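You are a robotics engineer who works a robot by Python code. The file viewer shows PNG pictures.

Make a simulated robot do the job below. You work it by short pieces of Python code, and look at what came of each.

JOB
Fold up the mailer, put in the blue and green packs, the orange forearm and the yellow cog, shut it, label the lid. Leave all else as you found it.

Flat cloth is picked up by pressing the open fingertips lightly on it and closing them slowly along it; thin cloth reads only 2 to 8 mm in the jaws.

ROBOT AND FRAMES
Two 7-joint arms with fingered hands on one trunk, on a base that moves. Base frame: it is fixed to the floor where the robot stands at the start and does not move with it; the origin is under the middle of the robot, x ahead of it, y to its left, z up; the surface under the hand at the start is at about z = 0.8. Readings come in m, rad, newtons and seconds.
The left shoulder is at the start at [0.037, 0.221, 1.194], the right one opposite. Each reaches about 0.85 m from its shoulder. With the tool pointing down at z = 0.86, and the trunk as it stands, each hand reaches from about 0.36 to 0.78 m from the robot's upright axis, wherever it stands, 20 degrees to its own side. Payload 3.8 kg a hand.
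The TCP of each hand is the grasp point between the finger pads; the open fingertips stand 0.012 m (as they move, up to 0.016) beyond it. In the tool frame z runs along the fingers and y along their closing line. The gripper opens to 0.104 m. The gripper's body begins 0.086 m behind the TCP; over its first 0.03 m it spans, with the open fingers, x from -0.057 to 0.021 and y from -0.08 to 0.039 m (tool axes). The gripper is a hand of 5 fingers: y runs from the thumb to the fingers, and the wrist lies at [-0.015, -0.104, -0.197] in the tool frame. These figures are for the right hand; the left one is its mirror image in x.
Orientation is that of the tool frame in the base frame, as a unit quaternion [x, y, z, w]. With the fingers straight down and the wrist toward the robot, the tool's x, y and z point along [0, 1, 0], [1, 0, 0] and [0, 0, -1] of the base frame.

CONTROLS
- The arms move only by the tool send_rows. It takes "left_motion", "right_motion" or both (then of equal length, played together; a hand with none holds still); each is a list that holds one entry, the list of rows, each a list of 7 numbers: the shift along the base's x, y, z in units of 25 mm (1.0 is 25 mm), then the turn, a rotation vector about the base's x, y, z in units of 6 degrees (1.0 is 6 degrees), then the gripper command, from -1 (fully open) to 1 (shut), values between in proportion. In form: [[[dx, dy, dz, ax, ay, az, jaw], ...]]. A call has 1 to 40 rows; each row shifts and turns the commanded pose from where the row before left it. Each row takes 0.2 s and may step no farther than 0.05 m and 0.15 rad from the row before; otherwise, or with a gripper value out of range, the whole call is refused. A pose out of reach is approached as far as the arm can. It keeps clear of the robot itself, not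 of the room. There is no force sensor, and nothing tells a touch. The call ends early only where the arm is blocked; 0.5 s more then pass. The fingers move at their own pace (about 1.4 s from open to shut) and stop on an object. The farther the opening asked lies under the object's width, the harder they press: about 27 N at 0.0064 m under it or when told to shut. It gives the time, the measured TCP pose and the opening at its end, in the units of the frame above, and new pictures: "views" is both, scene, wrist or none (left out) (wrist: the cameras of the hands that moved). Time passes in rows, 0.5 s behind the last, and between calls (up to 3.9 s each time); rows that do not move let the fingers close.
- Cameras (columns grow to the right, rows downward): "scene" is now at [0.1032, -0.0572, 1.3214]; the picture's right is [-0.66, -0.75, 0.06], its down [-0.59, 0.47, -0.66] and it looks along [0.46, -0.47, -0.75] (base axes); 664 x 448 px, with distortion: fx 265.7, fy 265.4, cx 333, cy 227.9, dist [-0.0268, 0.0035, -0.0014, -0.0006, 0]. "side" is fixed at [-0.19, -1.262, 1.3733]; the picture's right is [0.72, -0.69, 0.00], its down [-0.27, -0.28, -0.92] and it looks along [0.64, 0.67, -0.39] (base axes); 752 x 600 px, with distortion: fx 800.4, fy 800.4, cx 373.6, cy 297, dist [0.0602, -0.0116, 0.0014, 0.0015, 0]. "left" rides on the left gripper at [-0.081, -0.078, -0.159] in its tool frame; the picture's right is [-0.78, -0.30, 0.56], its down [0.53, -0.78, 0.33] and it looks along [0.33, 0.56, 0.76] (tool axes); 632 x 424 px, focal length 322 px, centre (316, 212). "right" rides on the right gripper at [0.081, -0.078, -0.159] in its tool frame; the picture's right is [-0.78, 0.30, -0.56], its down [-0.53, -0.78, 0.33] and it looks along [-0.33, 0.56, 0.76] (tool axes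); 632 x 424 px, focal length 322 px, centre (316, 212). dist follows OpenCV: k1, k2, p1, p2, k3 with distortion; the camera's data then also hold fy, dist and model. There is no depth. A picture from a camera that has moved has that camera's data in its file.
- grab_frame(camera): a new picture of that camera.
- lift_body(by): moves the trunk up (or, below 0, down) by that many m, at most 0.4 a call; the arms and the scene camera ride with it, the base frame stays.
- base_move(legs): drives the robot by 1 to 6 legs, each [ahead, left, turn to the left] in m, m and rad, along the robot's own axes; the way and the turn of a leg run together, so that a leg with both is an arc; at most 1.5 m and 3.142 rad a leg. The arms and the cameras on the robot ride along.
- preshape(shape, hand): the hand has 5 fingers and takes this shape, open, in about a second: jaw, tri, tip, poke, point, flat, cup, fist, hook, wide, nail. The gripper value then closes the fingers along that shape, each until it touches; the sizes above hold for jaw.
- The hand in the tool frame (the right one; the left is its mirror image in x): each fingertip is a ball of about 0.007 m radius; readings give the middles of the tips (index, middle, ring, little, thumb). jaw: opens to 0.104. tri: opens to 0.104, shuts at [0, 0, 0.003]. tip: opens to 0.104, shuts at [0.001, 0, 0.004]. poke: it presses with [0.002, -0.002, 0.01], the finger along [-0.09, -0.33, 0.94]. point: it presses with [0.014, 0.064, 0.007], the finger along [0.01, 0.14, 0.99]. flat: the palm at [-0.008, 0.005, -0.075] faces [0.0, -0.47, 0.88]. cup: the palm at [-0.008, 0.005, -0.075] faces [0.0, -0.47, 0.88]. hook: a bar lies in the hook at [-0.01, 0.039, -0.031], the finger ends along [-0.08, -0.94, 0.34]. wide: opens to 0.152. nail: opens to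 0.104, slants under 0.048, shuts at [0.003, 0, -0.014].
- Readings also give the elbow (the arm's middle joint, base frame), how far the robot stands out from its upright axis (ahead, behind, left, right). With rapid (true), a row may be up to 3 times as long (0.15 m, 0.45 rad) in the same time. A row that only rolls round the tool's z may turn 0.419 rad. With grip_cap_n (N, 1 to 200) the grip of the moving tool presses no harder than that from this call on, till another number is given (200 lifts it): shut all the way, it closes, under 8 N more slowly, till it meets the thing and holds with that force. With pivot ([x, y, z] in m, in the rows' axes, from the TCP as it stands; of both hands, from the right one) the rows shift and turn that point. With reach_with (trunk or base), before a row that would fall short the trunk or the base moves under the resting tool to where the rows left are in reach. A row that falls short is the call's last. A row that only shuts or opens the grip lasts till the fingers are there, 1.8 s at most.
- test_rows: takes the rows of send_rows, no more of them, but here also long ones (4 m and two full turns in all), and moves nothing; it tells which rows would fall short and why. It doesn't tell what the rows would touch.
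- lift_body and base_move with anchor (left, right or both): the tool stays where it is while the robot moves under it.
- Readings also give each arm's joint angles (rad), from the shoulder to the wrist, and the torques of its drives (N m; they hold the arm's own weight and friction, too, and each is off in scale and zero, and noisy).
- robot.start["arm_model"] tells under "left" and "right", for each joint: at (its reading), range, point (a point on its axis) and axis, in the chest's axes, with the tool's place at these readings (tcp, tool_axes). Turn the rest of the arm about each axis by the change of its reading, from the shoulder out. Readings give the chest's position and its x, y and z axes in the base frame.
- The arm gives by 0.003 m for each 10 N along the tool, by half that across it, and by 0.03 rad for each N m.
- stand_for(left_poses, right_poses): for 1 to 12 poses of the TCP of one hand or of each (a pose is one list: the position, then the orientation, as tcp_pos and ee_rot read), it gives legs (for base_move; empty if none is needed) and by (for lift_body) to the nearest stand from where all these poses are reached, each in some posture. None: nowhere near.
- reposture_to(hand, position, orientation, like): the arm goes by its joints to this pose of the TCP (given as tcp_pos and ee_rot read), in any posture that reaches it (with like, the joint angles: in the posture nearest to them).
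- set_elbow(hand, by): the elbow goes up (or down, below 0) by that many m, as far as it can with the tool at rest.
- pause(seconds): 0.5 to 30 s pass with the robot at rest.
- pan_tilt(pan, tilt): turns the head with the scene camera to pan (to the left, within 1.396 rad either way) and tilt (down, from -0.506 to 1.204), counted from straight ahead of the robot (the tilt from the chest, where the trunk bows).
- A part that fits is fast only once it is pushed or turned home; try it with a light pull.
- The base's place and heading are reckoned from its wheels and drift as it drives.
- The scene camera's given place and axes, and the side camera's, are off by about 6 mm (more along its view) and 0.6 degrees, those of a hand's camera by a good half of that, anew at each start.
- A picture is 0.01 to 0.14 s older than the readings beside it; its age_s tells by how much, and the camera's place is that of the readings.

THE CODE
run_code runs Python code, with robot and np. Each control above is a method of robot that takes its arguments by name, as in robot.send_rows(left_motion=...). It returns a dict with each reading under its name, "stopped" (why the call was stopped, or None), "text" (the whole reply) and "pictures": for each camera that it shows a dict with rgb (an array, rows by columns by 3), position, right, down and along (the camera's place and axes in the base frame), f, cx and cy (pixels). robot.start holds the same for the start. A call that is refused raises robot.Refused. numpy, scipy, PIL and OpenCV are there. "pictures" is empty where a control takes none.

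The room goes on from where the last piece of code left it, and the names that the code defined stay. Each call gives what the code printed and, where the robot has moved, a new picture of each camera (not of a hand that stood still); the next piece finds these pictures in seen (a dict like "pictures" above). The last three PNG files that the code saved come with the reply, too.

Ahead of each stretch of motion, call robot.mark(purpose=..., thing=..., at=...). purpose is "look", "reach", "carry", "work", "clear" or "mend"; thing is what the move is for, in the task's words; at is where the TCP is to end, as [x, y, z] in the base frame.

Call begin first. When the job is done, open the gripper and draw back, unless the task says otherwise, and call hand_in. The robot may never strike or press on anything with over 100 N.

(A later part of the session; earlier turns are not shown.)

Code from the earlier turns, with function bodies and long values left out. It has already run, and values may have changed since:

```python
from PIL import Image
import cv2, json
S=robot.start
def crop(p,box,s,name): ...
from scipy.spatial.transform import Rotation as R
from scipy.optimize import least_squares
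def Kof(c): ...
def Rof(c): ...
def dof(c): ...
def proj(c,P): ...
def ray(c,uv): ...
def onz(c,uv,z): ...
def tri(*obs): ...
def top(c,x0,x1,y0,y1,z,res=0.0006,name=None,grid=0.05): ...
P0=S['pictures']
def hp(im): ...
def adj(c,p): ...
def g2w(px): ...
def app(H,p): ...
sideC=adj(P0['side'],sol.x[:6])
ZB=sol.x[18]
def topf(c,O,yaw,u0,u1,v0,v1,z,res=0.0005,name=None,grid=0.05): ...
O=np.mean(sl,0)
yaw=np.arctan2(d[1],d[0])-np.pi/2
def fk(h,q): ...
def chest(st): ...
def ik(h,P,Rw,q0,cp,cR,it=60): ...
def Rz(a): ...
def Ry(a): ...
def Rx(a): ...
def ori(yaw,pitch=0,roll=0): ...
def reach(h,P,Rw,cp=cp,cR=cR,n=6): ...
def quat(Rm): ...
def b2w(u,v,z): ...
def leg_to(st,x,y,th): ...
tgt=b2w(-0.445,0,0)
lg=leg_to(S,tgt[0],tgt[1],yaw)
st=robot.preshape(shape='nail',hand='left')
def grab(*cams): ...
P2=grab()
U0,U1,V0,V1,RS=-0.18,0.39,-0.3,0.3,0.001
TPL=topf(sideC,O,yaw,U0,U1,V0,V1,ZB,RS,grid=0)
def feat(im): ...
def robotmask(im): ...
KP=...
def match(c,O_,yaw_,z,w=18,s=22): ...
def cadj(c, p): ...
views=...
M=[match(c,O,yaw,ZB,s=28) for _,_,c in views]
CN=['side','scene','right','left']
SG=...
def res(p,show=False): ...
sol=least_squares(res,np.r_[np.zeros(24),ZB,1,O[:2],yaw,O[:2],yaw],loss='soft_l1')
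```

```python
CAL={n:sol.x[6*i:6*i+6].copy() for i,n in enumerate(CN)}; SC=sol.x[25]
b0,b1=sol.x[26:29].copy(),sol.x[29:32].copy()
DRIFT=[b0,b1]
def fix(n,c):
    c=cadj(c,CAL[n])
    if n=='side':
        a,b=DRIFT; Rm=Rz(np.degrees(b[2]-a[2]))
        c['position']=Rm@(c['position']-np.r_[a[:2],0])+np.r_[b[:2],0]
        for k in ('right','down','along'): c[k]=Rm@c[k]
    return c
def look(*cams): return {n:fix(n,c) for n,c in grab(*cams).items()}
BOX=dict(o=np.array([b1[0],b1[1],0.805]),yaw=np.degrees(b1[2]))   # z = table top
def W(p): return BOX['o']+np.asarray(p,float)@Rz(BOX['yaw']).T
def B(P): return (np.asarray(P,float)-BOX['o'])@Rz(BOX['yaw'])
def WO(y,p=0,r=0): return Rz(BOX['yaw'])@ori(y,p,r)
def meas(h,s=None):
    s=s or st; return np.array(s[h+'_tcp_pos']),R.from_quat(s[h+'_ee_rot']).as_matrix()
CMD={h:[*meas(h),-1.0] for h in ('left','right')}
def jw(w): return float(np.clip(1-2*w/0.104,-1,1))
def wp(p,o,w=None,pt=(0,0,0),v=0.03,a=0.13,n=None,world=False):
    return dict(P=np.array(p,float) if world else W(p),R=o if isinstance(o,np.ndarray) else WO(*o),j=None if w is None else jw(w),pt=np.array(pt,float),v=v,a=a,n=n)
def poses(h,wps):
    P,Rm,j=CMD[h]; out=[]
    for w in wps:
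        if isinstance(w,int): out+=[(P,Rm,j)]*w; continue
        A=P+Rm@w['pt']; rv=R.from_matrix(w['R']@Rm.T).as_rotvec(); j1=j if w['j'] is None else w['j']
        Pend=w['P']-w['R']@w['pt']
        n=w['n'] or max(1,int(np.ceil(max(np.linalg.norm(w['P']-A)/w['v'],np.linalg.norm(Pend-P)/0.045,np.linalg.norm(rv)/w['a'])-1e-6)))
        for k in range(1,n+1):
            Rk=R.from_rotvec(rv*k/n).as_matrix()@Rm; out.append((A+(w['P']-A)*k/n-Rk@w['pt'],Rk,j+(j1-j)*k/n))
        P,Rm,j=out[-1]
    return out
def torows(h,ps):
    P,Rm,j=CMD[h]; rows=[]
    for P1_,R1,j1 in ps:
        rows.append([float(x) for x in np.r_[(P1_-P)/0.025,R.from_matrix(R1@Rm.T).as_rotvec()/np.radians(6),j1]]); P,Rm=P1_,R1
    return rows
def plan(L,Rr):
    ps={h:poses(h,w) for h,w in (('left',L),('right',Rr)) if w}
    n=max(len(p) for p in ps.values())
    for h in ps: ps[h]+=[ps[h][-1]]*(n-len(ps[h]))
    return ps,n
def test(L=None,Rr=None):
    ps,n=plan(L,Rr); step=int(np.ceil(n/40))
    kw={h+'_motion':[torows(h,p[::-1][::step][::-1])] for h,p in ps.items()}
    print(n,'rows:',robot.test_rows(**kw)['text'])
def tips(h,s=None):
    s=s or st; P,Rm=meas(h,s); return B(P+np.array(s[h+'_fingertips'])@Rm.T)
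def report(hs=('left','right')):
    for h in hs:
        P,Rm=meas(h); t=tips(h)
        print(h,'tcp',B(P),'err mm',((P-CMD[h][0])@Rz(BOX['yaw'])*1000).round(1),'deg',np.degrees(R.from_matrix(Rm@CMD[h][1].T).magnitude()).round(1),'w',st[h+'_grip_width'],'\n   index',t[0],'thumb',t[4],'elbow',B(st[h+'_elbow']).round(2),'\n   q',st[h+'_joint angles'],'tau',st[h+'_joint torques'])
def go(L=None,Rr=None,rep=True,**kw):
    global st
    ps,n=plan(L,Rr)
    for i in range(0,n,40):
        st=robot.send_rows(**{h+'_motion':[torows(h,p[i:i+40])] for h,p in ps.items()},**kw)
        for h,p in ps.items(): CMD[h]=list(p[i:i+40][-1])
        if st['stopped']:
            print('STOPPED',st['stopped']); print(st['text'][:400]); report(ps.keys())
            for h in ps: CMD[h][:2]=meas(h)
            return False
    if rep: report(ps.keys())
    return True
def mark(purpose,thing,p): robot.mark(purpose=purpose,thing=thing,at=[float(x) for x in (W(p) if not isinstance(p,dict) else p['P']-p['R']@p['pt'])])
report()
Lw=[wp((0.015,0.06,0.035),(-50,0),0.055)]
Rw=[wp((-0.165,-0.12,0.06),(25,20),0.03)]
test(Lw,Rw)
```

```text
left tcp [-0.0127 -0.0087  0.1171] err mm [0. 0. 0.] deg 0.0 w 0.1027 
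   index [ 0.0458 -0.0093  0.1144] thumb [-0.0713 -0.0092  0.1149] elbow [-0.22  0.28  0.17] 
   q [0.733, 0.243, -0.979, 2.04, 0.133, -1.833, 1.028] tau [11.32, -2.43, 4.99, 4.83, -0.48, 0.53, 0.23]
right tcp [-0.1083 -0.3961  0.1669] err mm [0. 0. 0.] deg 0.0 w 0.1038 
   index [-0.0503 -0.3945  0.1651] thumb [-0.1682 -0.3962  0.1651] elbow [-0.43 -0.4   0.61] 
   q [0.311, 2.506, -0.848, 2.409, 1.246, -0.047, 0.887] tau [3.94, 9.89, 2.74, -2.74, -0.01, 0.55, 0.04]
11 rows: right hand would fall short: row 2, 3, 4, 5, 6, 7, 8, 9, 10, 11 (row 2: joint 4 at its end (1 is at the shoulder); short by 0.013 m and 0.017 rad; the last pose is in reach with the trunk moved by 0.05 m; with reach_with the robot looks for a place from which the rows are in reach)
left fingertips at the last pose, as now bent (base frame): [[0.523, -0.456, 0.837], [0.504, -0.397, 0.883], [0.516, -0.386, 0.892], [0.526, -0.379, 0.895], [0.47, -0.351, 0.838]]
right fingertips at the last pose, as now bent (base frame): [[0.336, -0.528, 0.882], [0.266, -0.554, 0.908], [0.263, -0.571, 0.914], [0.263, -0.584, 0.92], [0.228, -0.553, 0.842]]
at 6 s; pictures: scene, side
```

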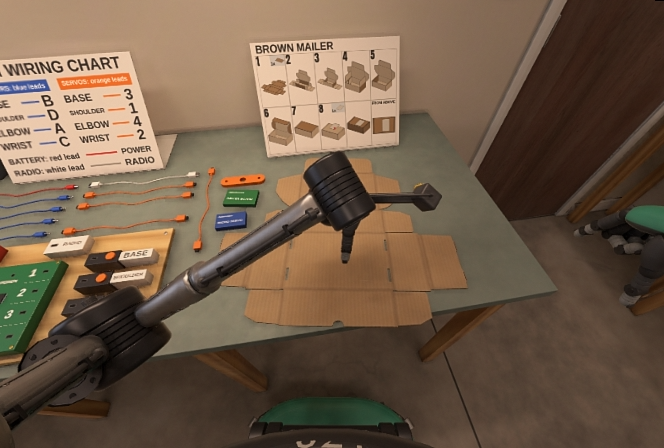

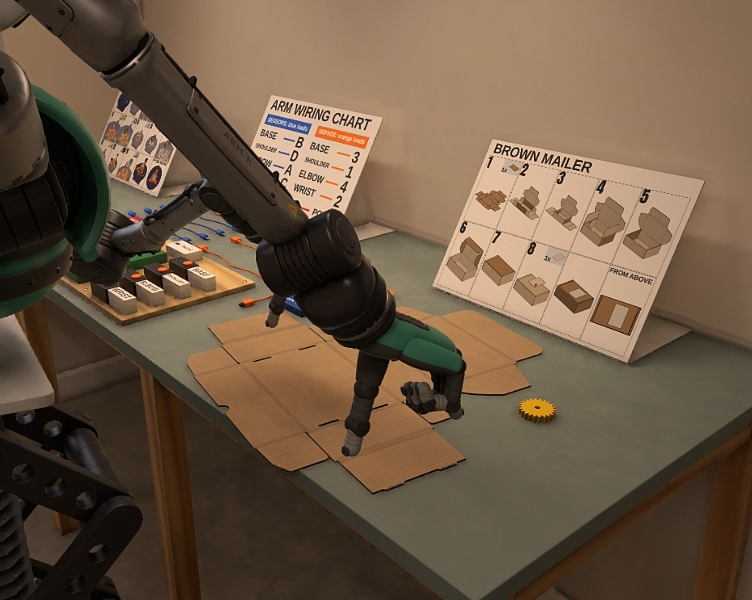

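```python
Lw=[wp((0.02,0.065,0.03),(-50,0),0.055)]
for yw,pt_ in ((25,10),(35,10)):
    Rw=[wp((-0.12,-0.27,0.06),(yw*0.7,0),0.06),wp((-0.15,-0.085,0.03),(yw,pt_),0.03)]
    test(Lw,Rw)
```

```text
13 rows: right hand would fall short: row 7, 8, 9, 10, 11, 12, 13 (row 7: joint 4 at its end (1 is at the shoulder); short by 0.019 m and 0.017 rad; the last pose is in reach with the trunk moved by 0.05 m; with reach_with the robot looks for a place from which the rows are in reach)
left fingertips at the last pose, as now bent (base frame): [[0.529, -0.451, 0.832], [0.509, -0.393, 0.878], [0.522, -0.382, 0.887], [0.532, -0.375, 0.89], [0.475, -0.347, 0.833]]
right fingertips at the last pose, as now bent (base frame): [[0.36, -0.497, 0.842], [0.295, -0.522, 0.88], [0.294, -0.539, 0.887], [0.294, -0.551, 0.894], [0.247, -0.523, 0.822]]
13 rows: right hand would fall short: row 8, 9, 10, 11, 12, 13 (row 8: joint 4 at its end (1 is at the shoulder); short by 0.019 m and 0.017 rad; the last pose is in reach with the trunk moved by 0.05 m; with reach_with the robot looks for a place from which the rows are in reach)
left fingertips at the last pose, as now bent (base frame): [[0.529, -0.451, 0.832], [0.509, -0.393, 0.878], [0.522, -0.382, 0.887], [0.532, -0.375, 0.89], [0.475, -0.347, 0.833]]
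right fingertips at the last pose, as now bent (base frame): [[0.357, -0.488, 0.842], [0.297, -0.523, 0.88], [0.299, -0.54, 0.887], [0.301, -0.552, 0.894], [0.25, -0.533, 0.822]]
at 6 s; pictures: scene, side
```

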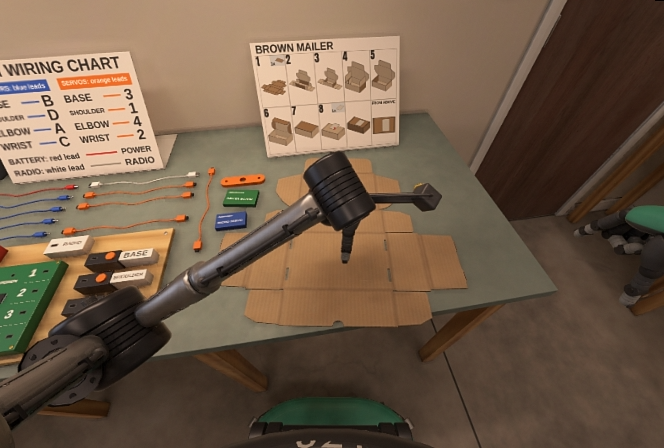

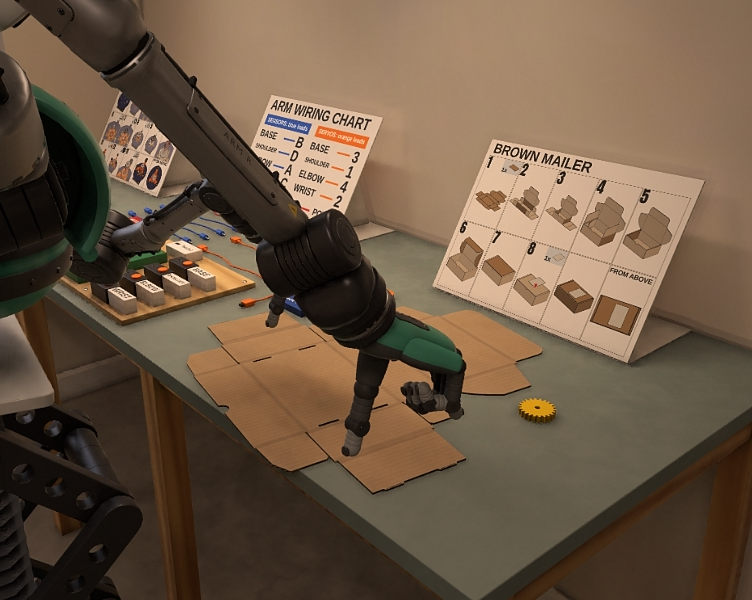

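```python
for q4 in (0.1,0.4,2.3,2.41,2.47,2.51):
    q=np.array(S['right_joint angles']); q[3]=q4; pts=fk('right',q)[2]; print(q4,np.linalg.norm(pts[5]-pts[1]).round(3))
def swd(h,w,dz=0):
    cp,cR=chest(st); sh=cp+cR@np.array([0.0398,0.221*(1 if h=='left' else -1),0])+[0,0,dz]
    P=w['P']-w['R']@w['pt']; return float(np.linalg.norm(P+w['R']@np.array([0.015 if h=='left' else -0.015,-0.104,-0.197])-sh).round(3))
TH=(0,-0.022,0)
for yw in (0,20,40,60):
  for pi in (-20,0,20,40):
    print(yw,pi,[[swd('right',wp(p,(yw,pi),pt=TH),dz) for p in [(-0.155,-0.08,0.005),(-0.13,-0.08,0.055),(-0.075,-0.08,0.07)]] for dz in (0,0.06)])
for nm,w in [('flap',wp((0.18,-0.16,0.008),(50,15),pt=TH)),('ear',wp((0.11,-0.19,0.008),(70,15),pt=TH)),('ear90',wp((0.11,-0.19,0.008),(90,15),pt=TH)),('side',wp((0,-0.28,0.008),(90,15),pt=TH)),('behind',wp((0.1,-0.09,0.06),(90,40),pt=TH)),('forearm',wp((0.25,-0.28,0.01),(10,0)))]:
    print(nm,[swd('right',w,dz) for dz in (-0.06,0,0.06)])
```

```text
0.1 0.622
0.4 0.619
2.3 0.309
2.41 0.279
2.47 0.262
2.51 0.251
0 -20 [[0.315, 0.312, 0.354], [0.351, 0.339, 0.377]]
0 0 [[0.275, 0.261, 0.297], [0.319, 0.297, 0.327]]
0 20 [[0.274, 0.247, 0.27], [0.325, 0.293, 0.31]]
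0 40 [[0.313, 0.275, 0.284], [0.368, 0.328, 0.333]]
20 -20 [[0.318, 0.315, 0.359], [0.354, 0.343, 0.381]]
20 0 [[0.271, 0.258, 0.297], [0.315, 0.294, 0.326]]
20 20 [[0.263, 0.236, 0.263], [0.316, 0.284, 0.304]]
20 40 [[0.299, 0.261, 0.274], [0.357, 0.316, 0.324]]
40 -20 [[0.323, 0.321, 0.364], [0.358, 0.348, 0.386]]
40 0 [[0.278, 0.267, 0.308], [0.321, 0.302, 0.336]]
40 20 [[0.271, 0.248, 0.28], [0.323, 0.293, 0.318]]
40 40 [[0.306, 0.272, 0.292], [0.363, 0.326, 0.34]]
60 -20 [[0.328, 0.326, 0.37], [0.363, 0.353, 0.392]]
60 0 [[0.293, 0.285, 0.328], [0.334, 0.318, 0.354]]
60 20 [[0.295, 0.277, 0.313], [0.343, 0.319, 0.348]]
60 40 [[0.333, 0.306, 0.333], [0.385, 0.354, 0.375]]
flap [0.536, 0.556, 0.581]
ear [0.517, 0.538, 0.564]
ear90 [0.56, 0.579, 0.604]
side [0.487, 0.509, 0.537]
behind [0.55, 0.571, 0.598]
forearm [0.576, 0.591, 0.612]
at 6 s; pictures: none, as the robot has not moved
```

```python
mark('reach','mailer',(-0.15,-0.085,0.03))
st=robot.lift_body(by=0.06)
print(st['chest position'],st['chest axes'],st['robot x, y, heading'])
for h in CMD: CMD[h][:2]=meas(h)
report()
Lw=[wp((0.02,0.065,0.03),(-50,0),0.055,n=10)]
Rw=[wp((-0.15,-0.085,0.035),(20,10),0.03)]
test(Lw,Rw)
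```

```text
[0.0235, -0.3497, 1.2588] [[0.9777, -0.205, -0.0449], [0.2052, 0.9787, -0.0005], [0.044, -0.0087, 0.999]] [0.0375, -0.3527, -0.206]
left tcp [-0.0113 -0.0078  0.1758] err mm [0. 0. 0.] deg 0.0 w 0.1039 
   index [ 0.0467 -0.0074  0.1736] thumb [-0.0707 -0.0086  0.1736] elbow [-0.28  0.23  0.19] 
   q [0.476, 0.054, -0.778, 1.993, -0.115, -1.798, 0.749] tau [10.59, -3.84, 2.38, 6.41, -0.34, 0.63, 0.25]
right tcp [-0.107  -0.3959  0.2262] err mm [0. 0. 0.] deg 0.0 w 0.1038 
   index [-0.049  -0.3944  0.2246] thumb [-0.1669 -0.3961  0.2242] elbow [-0.44 -0.41  0.67] 
   q [0.241, 2.454, -0.805, 2.375, 1.187, -0.087, 0.953] tau [4.35, 10.67, 3.26, -2.71, -0.05, 0.63, 0.05]
13 rows: right hand would fall short: row 3, 4, 5, 6, 7, 8, 9, 10, 11, 12 (row 3: joint 4 at its end (1 is at the shoulder); short by 0.005 m and 0.0 rad; another posture of the arm reaches the last pose; with reach_with the robot looks for a place from which the rows are in reach)
left fingertips at the last pose, as now bent (base frame): [[0.527, -0.452, 0.834], [0.507, -0.393, 0.883], [0.519, -0.382, 0.891], [0.53, -0.376, 0.898], [0.473, -0.347, 0.834]]
right fingertips at the last pose, as now bent (base frame): [[0.36, -0.501, 0.848], [0.293, -0.52, 0.886], [0.29, -0.537, 0.893], [0.289, -0.549, 0.9], [0.245, -0.517, 0.828]]
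at 8 s; pictures: scene, right, left, side
```

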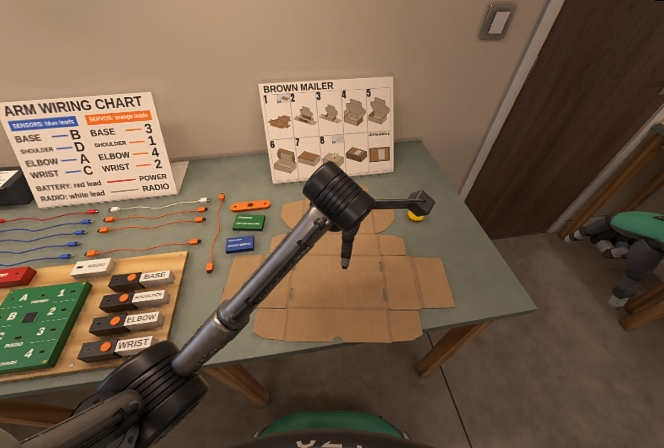

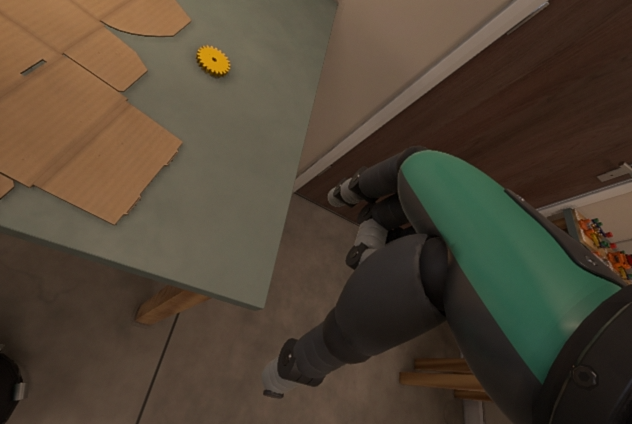

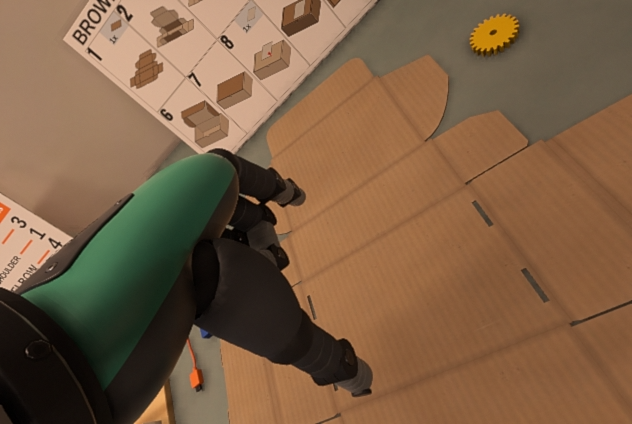

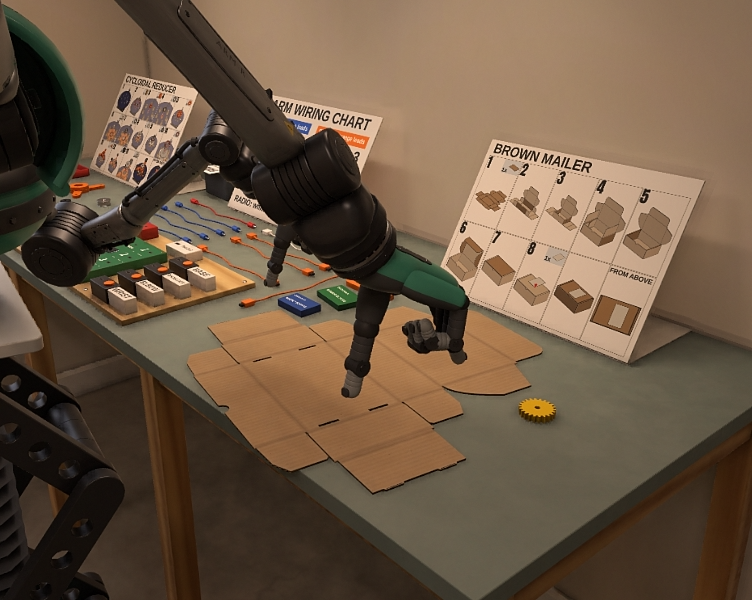

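```python
P3={n:fix(n,c) for n,c in seen.items()}
Lw=[wp((0.02,0.065,0.03),(-50,0),0.055,n=10)]
Rw=[wp((-0.105,-0.32,0.11),(5,0),0.08),wp((-0.12,-0.22,0.05),(12,5),0.04),wp((-0.145,-0.085,0.035),(20,10),0.03)]
test(Lw,Rw)
```

```text
14 rows: every row is in reach
left fingertips at the last pose, as now bent (base frame): [[0.527, -0.452, 0.834], [0.507, -0.393, 0.883], [0.519, -0.382, 0.891], [0.53, -0.376, 0.898], [0.473, -0.347, 0.834]]
right fingertips at the last pose, as now bent (base frame): [[0.365, -0.503, 0.848], [0.299, -0.522, 0.886], [0.296, -0.539, 0.893], [0.295, -0.551, 0.9], [0.25, -0.519, 0.828]]
at 8 s; pictures: scene, side
```

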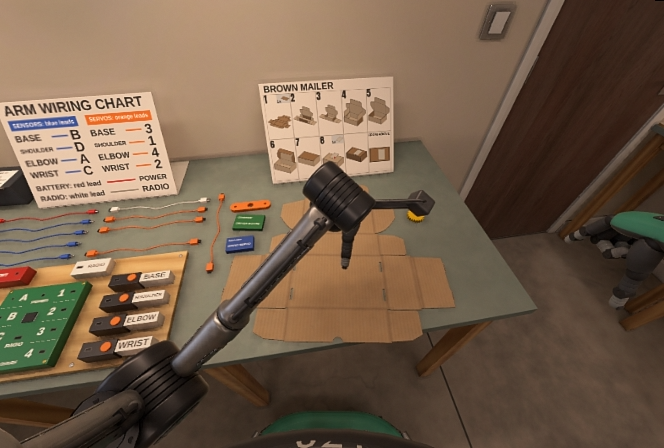

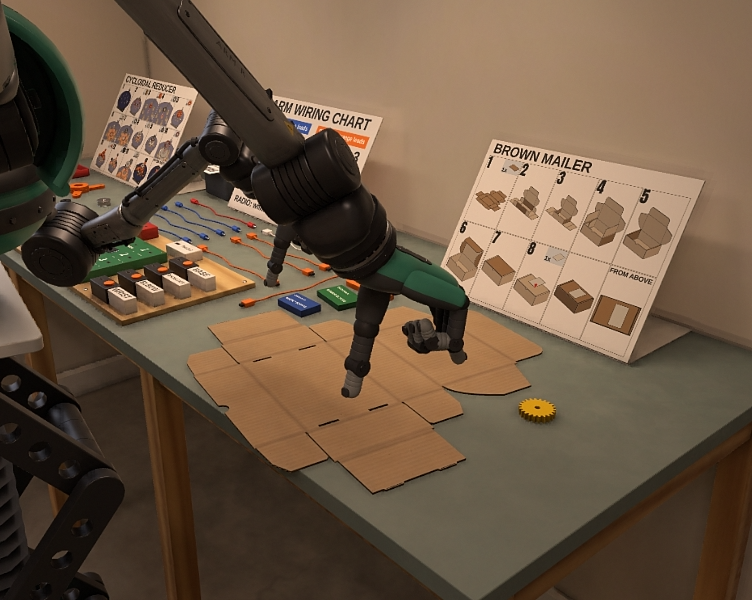

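```python
mark('reach','mailer',Rw[-1])
go(Lw,Rw+[2])
print(st['right_fingertips'],st['chest position'])
P4=look()
crop(P4['right'],(200,120,480,420),3.5,'b.png')
crop(P4['side'],(170,330,330,490),6,'a.png')
```

```text
left tcp [0.0182 0.0635 0.0327] err mm [-1.8 -1.5  2.7] deg 0.2 w 0.0549 
   index [0.0395 0.0377 0.0419] thumb [-0.0042  0.0906  0.0426] elbow [-0.3   0.36  0.22] 
   q [0.469, 0.513, -0.768, 1.714, 0.761, -1.031, -0.168] tau [11.03, 0.9, 5.97, 5.87, 0.19, 0.79, 0.18]
right tcp [-0.146  -0.0851  0.0365] err mm [-1.  -0.1  1.5] deg 0.3 w 0.0298 
   index [-0.1287 -0.0761  0.0538] thumb [-0.1706 -0.0914  0.0474] elbow [-0.36 -0.45  0.3 ] 
   q [0.36, 1.07, -1.323, 2.372, -0.25, -1.026, 1.285] tau [5.67, 5.49, 3.03, 3.5, -0.76, 0.41, 0.05]
[[0.0025, 0.022, -0.0138], [-0.0092, -0.0034, -0.0474], [-0.025, -0.0061, -0.0549], [-0.0375, -0.0084, -0.061], [0.0025, -0.0231, -0.015]] [0.0222, -0.3498, 1.2599]
at 11 s; pictures: scene, right, left, side, b.png, a.png
```

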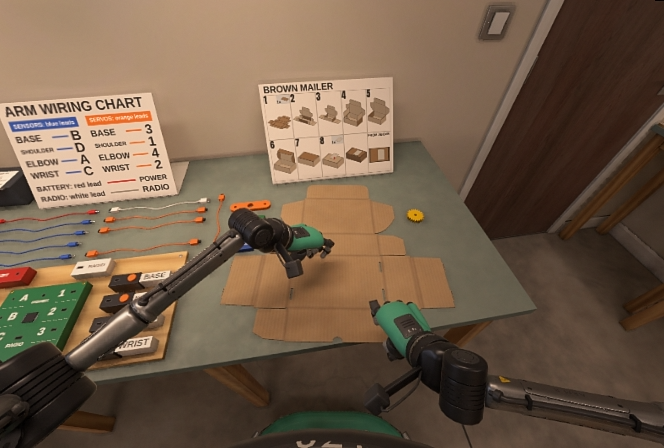

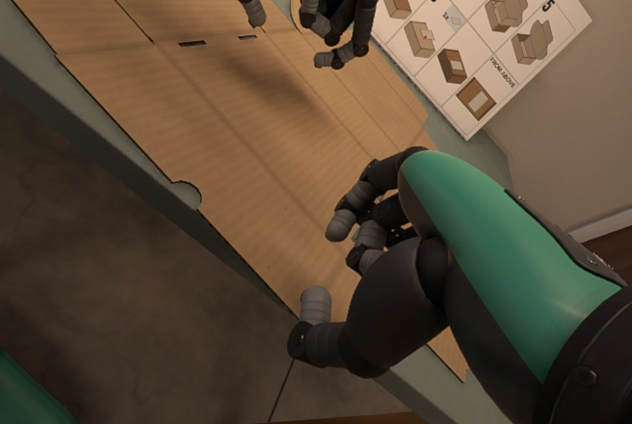

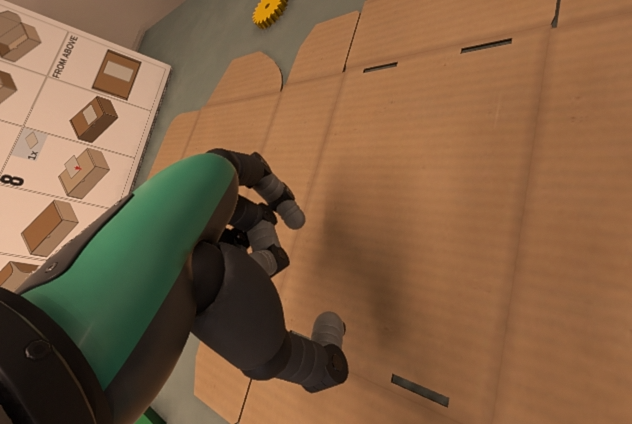

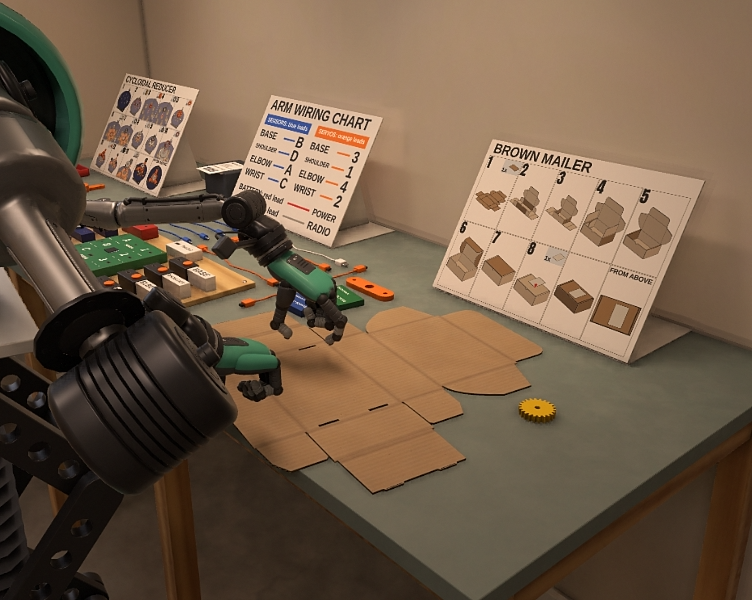

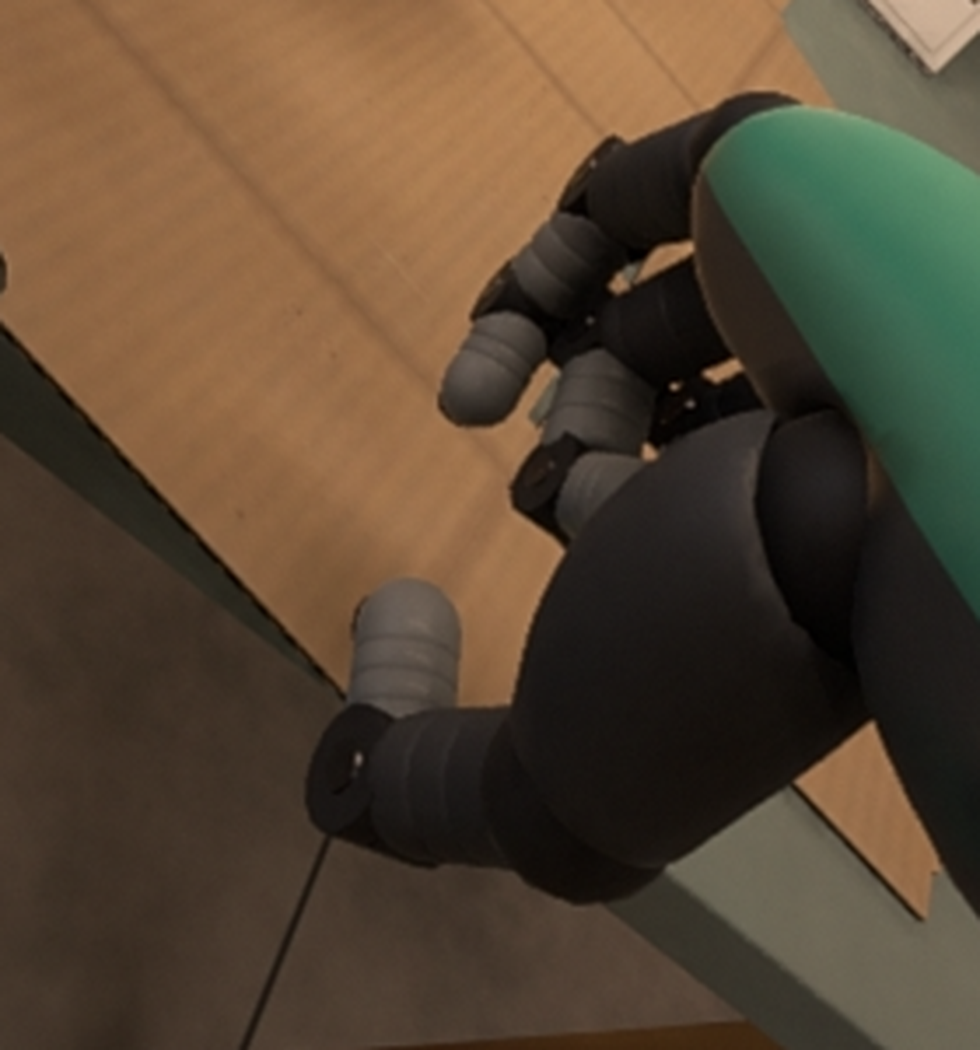

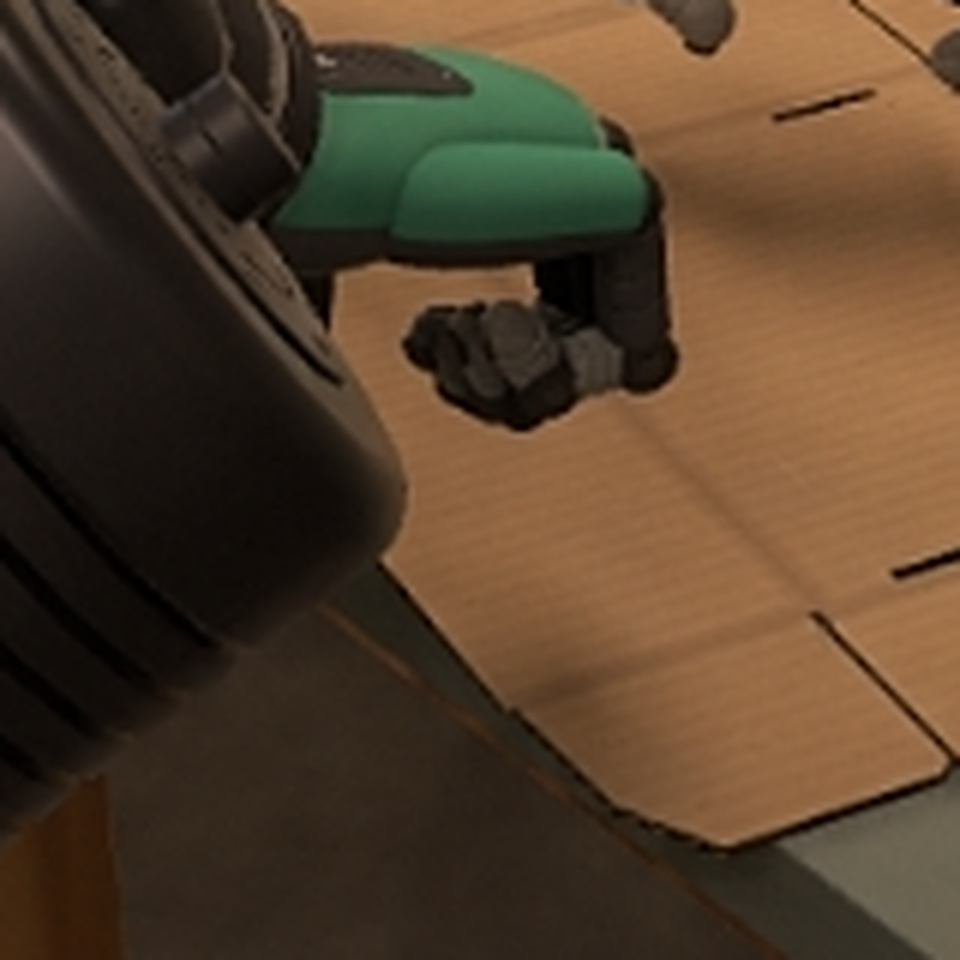

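```python
def intool(h,c,uv,x,s=None):
    P,Rm=meas(h,s); o,d=ray(c,uv); o=Rm.T@(o-P); d=Rm.T@d; return o+d*(x-o[0])/d[0]
def profile(h,c,x,name,s=None,res=0.00015):
    P,Rm=meas(h,s); ys=np.arange(-0.08,0.08,res); zs=np.arange(-0.09,0.02,res); Z,Yy=np.meshgrid(zs,ys,indexing='ij')
    uv=proj(c,np.stack([np.full_like(Z,x),Yy,Z],-1)@Rm.T+P).astype(np.float32)
    im=cv2.remap(c['rgb'],uv[...,0],uv[...,1],cv2.INTER_CUBIC); im=np.clip(255*(im/255.)**0.6,0,255).astype(np.uint8)
    for t in np.array((s or st)[h+'_fingertips'])[[0,4]]: cv2.circle(im,(int((t[1]+0.08)/res),int((t[2]+0.09)/res)),int(0.007/res),(0,255,255),1)
    for y in np.arange(-0.07,0.08,0.01):
        for z in np.arange(-0.08,0.02,0.01): cv2.drawMarker(im,(int((y+0.08)/res),int((z+0.09)/res)),(255,255,0),cv2.MARKER_CROSS,5,1)
    Image.fromarray(im).save(name)
profile('right',P4['right'],0.0025,'a.png'); profile('left',P4['left'],-0.002,'b.png'); profile('left',P4['side'],-0.002,'c.png')
```

```text
at 11 s; pictures: a.png, b.png, c.png
```

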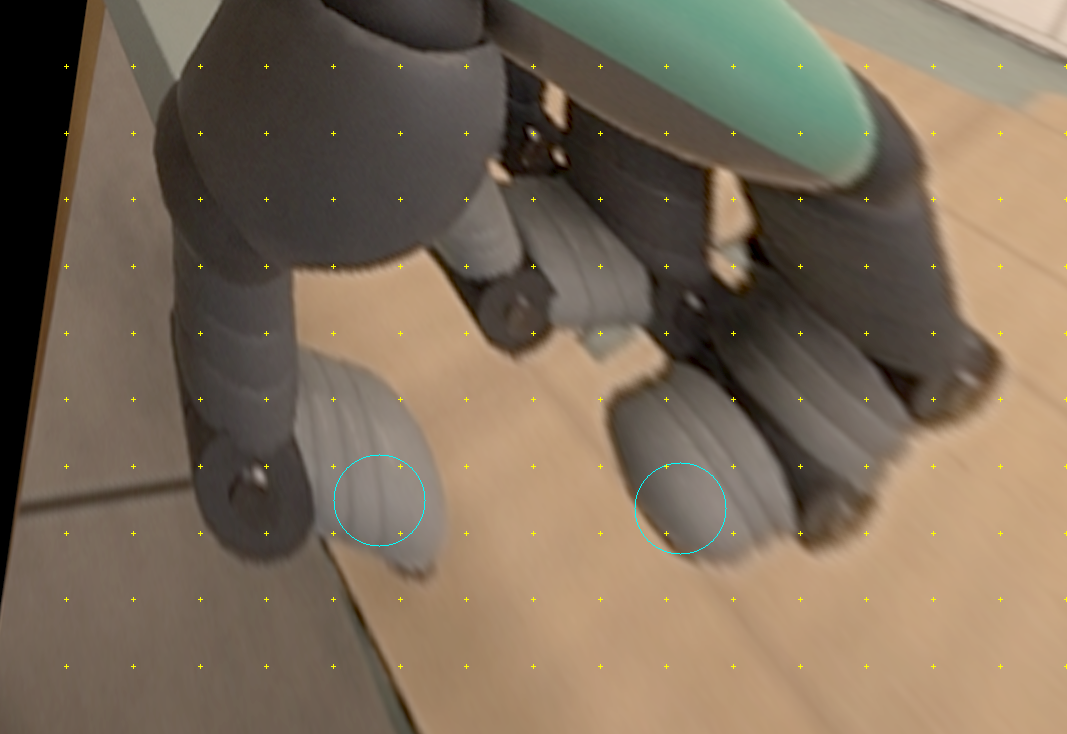

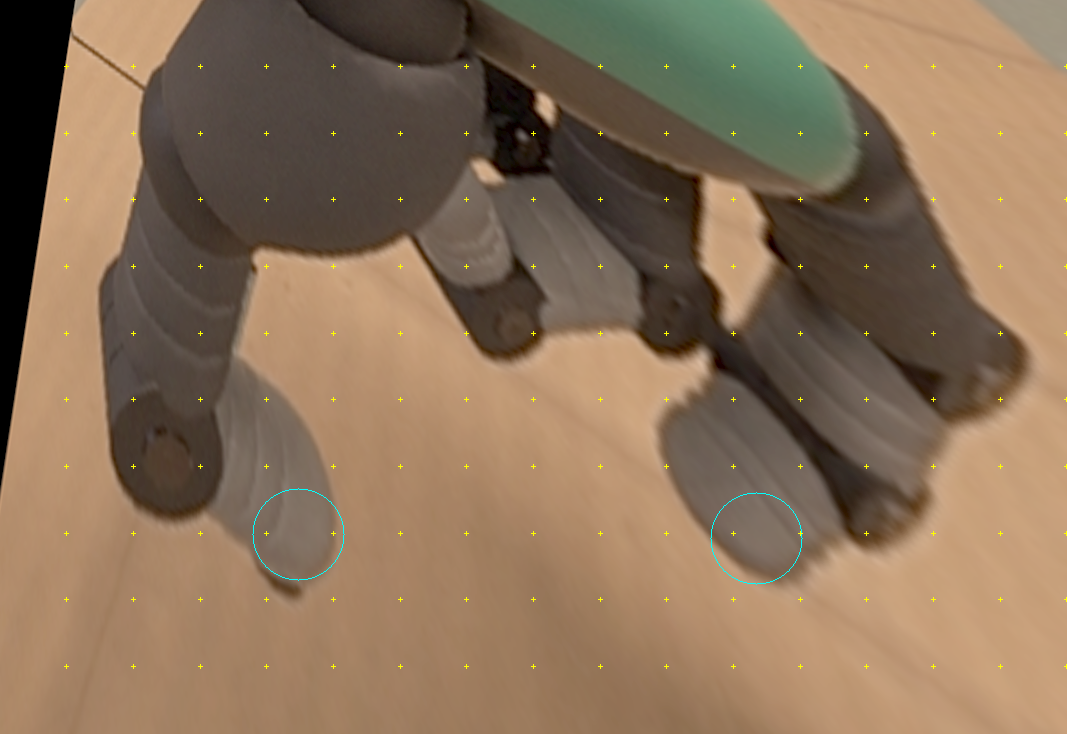

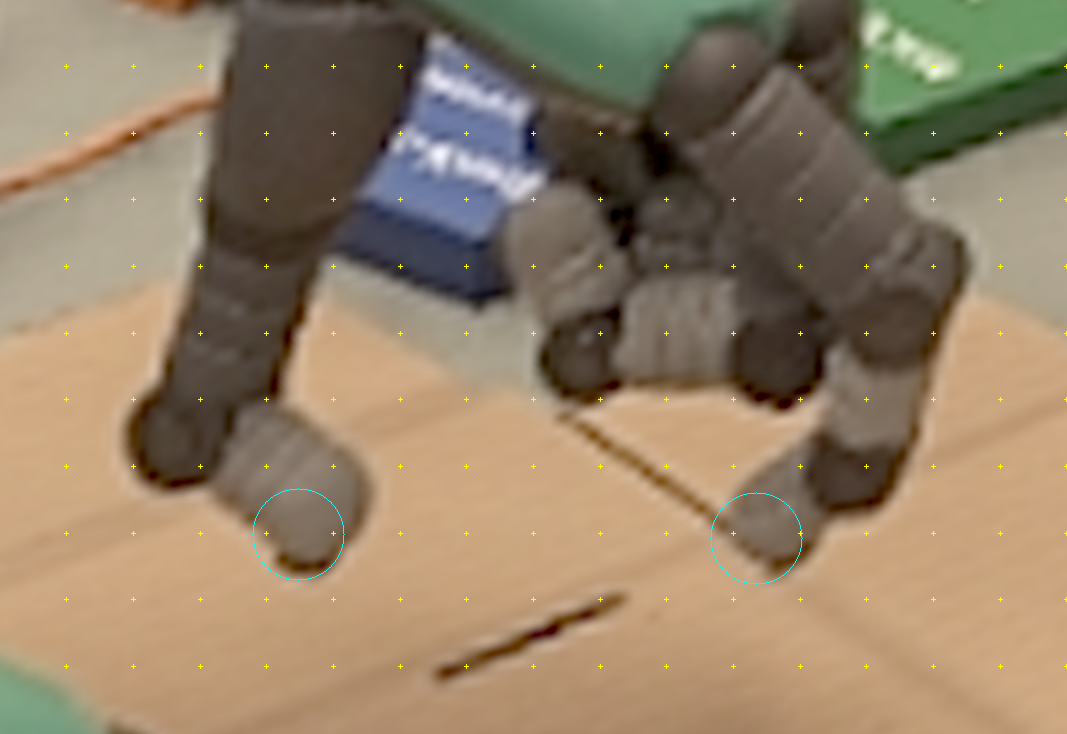

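```python
def unfix(n,c):  # raw camera from a corrected one (not for side)
    p=CAL[n]; c=dict(c); Rm=R.from_rotvec(p[3:6]).as_matrix()@Rof(c); c['position']=c['position']-Rm.T@p[:3]; c['right'],c['down'],c['along']=Rm; return c
for Pk in (P3,P4):
    for n in ('scene','left','right'):
        views.append((1,n,unfix(n,Pk[n]))); M.append(match(Pk[n],b1[:2],b1[2],0.8068,s=12))
print([len(m) for m in M])
sol=least_squares(res,sol.x,loss='soft_l1'); res(sol.x,True)
print(sol.x[:24].reshape(4,6),sol.x[24:]); print(np.sqrt(np.diag(np.linalg.inv(sol.jac.T@sol.jac)))[24:])
CAL={n:sol.x[6*i:6*i+6].copy() for i,n in enumerate(CN)}; SC=sol.x[25]
b0,b1=sol.x[26:29].copy(),sol.x[29:32].copy(); DRIFT=[b0,b1]
BOX=dict(o=np.array([b1[0],b1[1],sol.x[24]-0.002]),yaw=np.degrees(b1[2]))
def tv(c,u0,u1,v0,v1,z,name,res=0.0004,grid=0.02): return topf(c,BOX['o'],np.radians(BOX['yaw']),u0,u1,v0,v1,BOX['o'][2]+z,res,name,grid)
P4=look()
tv(P4['right'],-0.2,0.1,-0.22,0.2,0.002,'a.png');
```

```text
[26, 13, 12, 1, 14, 4, 10, 11, 10, 7, 14, 8, 3]
0 side [0.1 0.1 0.  0.1 0.1 0.2 0.  0.  0.1 0.1 0.1 0.1 0.1 0.2 0.1 0.1 0.2 0.1 0.1 0.1 0.  0.1 0.1 0.  0.  0.1]
0 scene [0.2 0.4 0.2 0.3 0.5 0.4 0.2 0.4 0.4 0.6 0.3 0.4 0.5]
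0 right [0.5 0.7 0.8 1.1 1.1 0.2 0.8 0.3 0.2 0.1 0.2 0.7]
0 left [2.3]
1 scene [0.3 0.2 0.2 0.2 0.6 0.3 0.8 0.2 0.2 0.8 0.3 0.1 0.1 0.2]
1 right [0.6 0.8 0.5 0.5]
1 left [1.2 0.9 2.1 1.4 1.5 1.3 1.4 1.7 0.9 1.4]
1 scene [0.1 3.8 0.3 0.1 0.5 0.4 0.2 0.5 1.4 0.2 0.2]
1 left [1.7 2.2 1.3 1.  3.4 1.6 1.  0.8 2.9 2.2]
1 right [2.3 0.8 0.1 0.3 0.2 2.  0.7]
1 scene [0.2 0.3 0.1 0.4 0.3 0.6 0.2 0.2 0.1 0.6 0.2 0.6 0.2 0.2]
1 left [0.2 1.5 2.9 0.3 0.3 1.  0.3 1.8]
1 right [0.  1.2 2.5]
[[ 0.002   0.0049 -0.0041  0.0069  0.0027  0.    ]
 [ 0.0038 -0.0007  0.0093 -0.0094  0.0014 -0.0033]
 [ 0.0016  0.0026  0.0015  0.0039  0.0042 -0.001 ]
 [-0.0011  0.0004  0.0001 -0.0053  0.0036  0.001 ]] [ 0.8034  0.9991  0.4687 -0.4578 -0.2188  0.4703 -0.4593 -0.2171]
[0.0024 0.0018 0.0009 0.0011 0.0018 0.0006 0.0008 0.0019]
at 11 s; pictures: a.png
```

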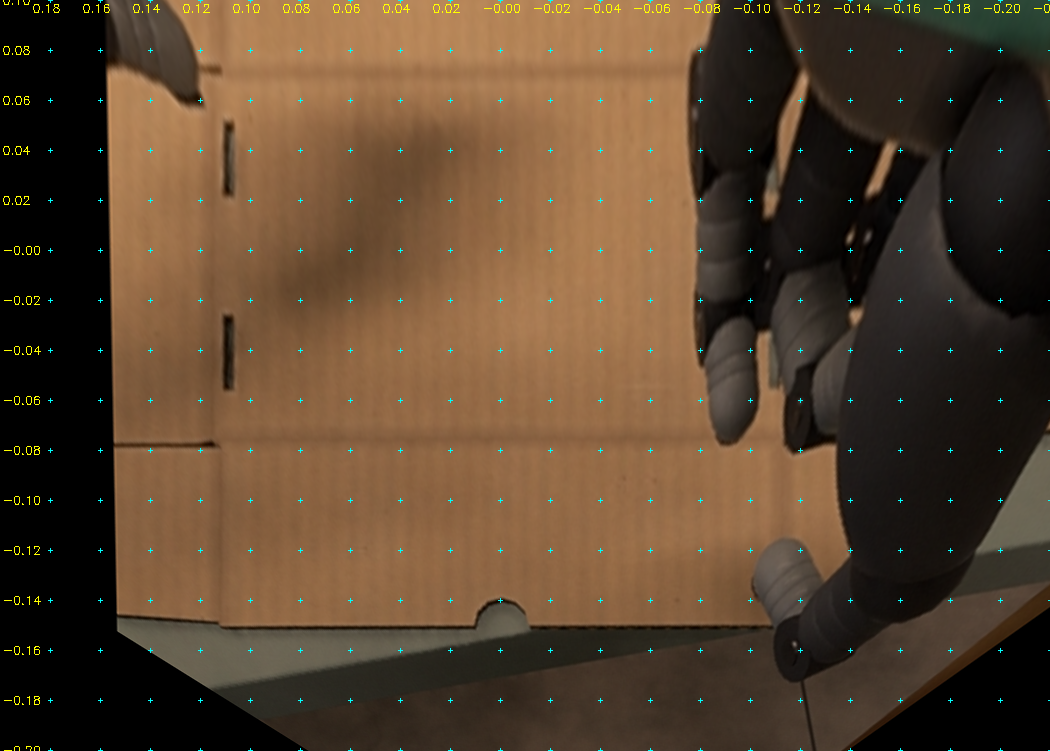

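```python
for h in CMD: CMD[h][:2]=meas(h)
T40=(0.0025,-0.028,-0.014)
Lw=[wp((0.02,0.065,0.012),(-50,0),0.055,v=0.01),wp((0.02,0.065,0.004),(-50,0),0.055,v=0.003)]
Rw=[wp((-0.170,-0.098,0.015),(20,28),0.04,pt=T40,v=0.015),wp((-0.168,-0.098,-0.012),(20,38),0.04,pt=T40,v=0.012),wp((-0.149,-0.098,-0.012),(20,38),0.04,pt=T40,v=0.008)]
print(robot.test_rows(**{h+'_motion':[torows(h,p)] for h,p in plan(Lw,Rw)[0].items()})['text'])
```

```text
every row is in reach
left fingertips at the last pose, as now bent (base frame): [[0.52, -0.43, 0.813], [0.51, -0.392, 0.851], [0.523, -0.382, 0.859], [0.532, -0.376, 0.865], [0.488, -0.369, 0.814]]
right fingertips at the last pose, as now bent (base frame): [[0.343, -0.519, 0.819], [0.304, -0.536, 0.829], [0.299, -0.553, 0.833], [0.295, -0.565, 0.838], [0.307, -0.524, 0.792]]
at 11 s; pictures: scene, side
```

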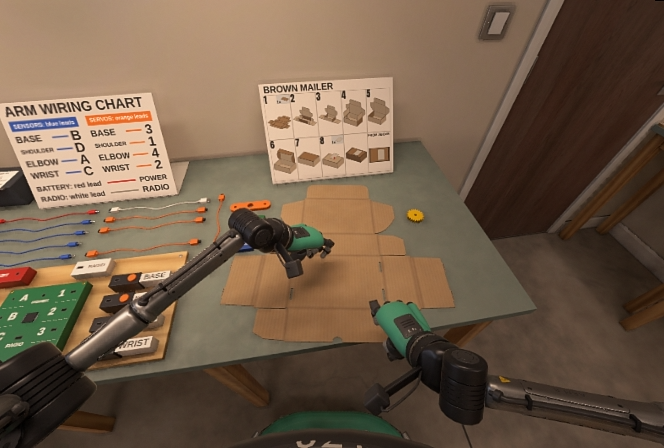

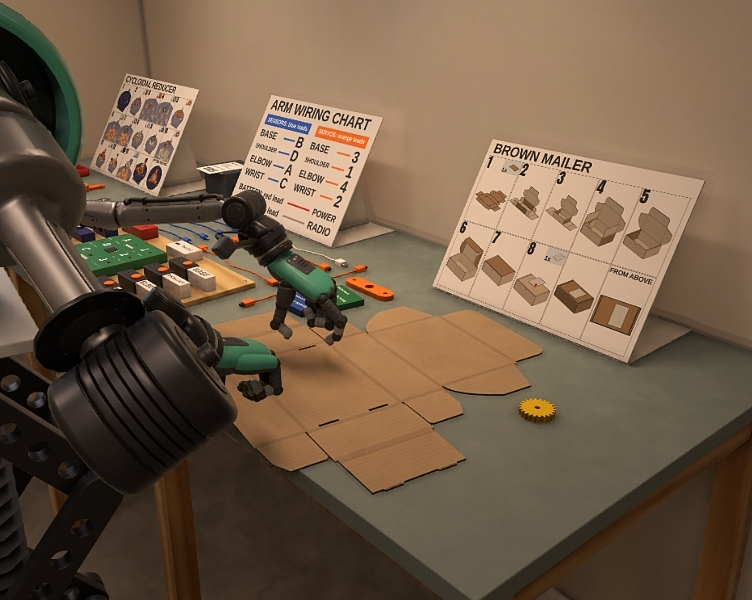

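```python
mark('reach','mailer front wall',Rw[-1])
go(Lw,Rw)
print(st['left_fingertips'],st['right_fingertips'])
P5=look('right','left')
crop(P5['right'],(200,120,480,420),3.5,'b.png')
```

```text
left tcp [0.0186 0.0638 0.0019] err mm [-1.4 -1.2 -2.1] deg 0.2 w 0.0549 
   index [0.0399 0.038  0.0112] thumb [-0.0038  0.0909  0.0117] elbow [-0.3   0.35  0.22] 
   q [0.45, 0.489, -0.787, 1.621, 0.754, -0.951, -0.216] tau [11.08, 0.96, 5.82, 5.9, 0.18, 0.8, 0.22]
right tcp [-0.1174 -0.0894 -0.0071] err mm [ 1.9  0.4 -1.3] deg 0.4 w 0.0406 
   index [-0.1051 -0.0848  0.0199] thumb [-0.1475 -0.0989 -0.012 ] elbow [-0.39 -0.43  0.27] 
   q [0.126, 0.962, -1.319, 1.977, -1.319, -0.881, 2.021] tau [4.56, 4.8, 2.38, 3.19, -1.03, -0.57, 0.09]
[[-0.0003, 0.0334, -0.0092], [0.0088, -0.0033, -0.0464], [0.0252, -0.0076, -0.055], [0.0364, -0.0076, -0.0605], [0.0003, -0.0352, -0.0099]] [[0.0003, 0.027, -0.0132], [-0.0092, -0.0034, -0.0474], [-0.025, -0.0061, -0.0549], [-0.0375, -0.0084, -0.061], [0.0013, -0.0278, -0.0157]]
at 13 s; pictures: scene, right, left, side, b.png
```

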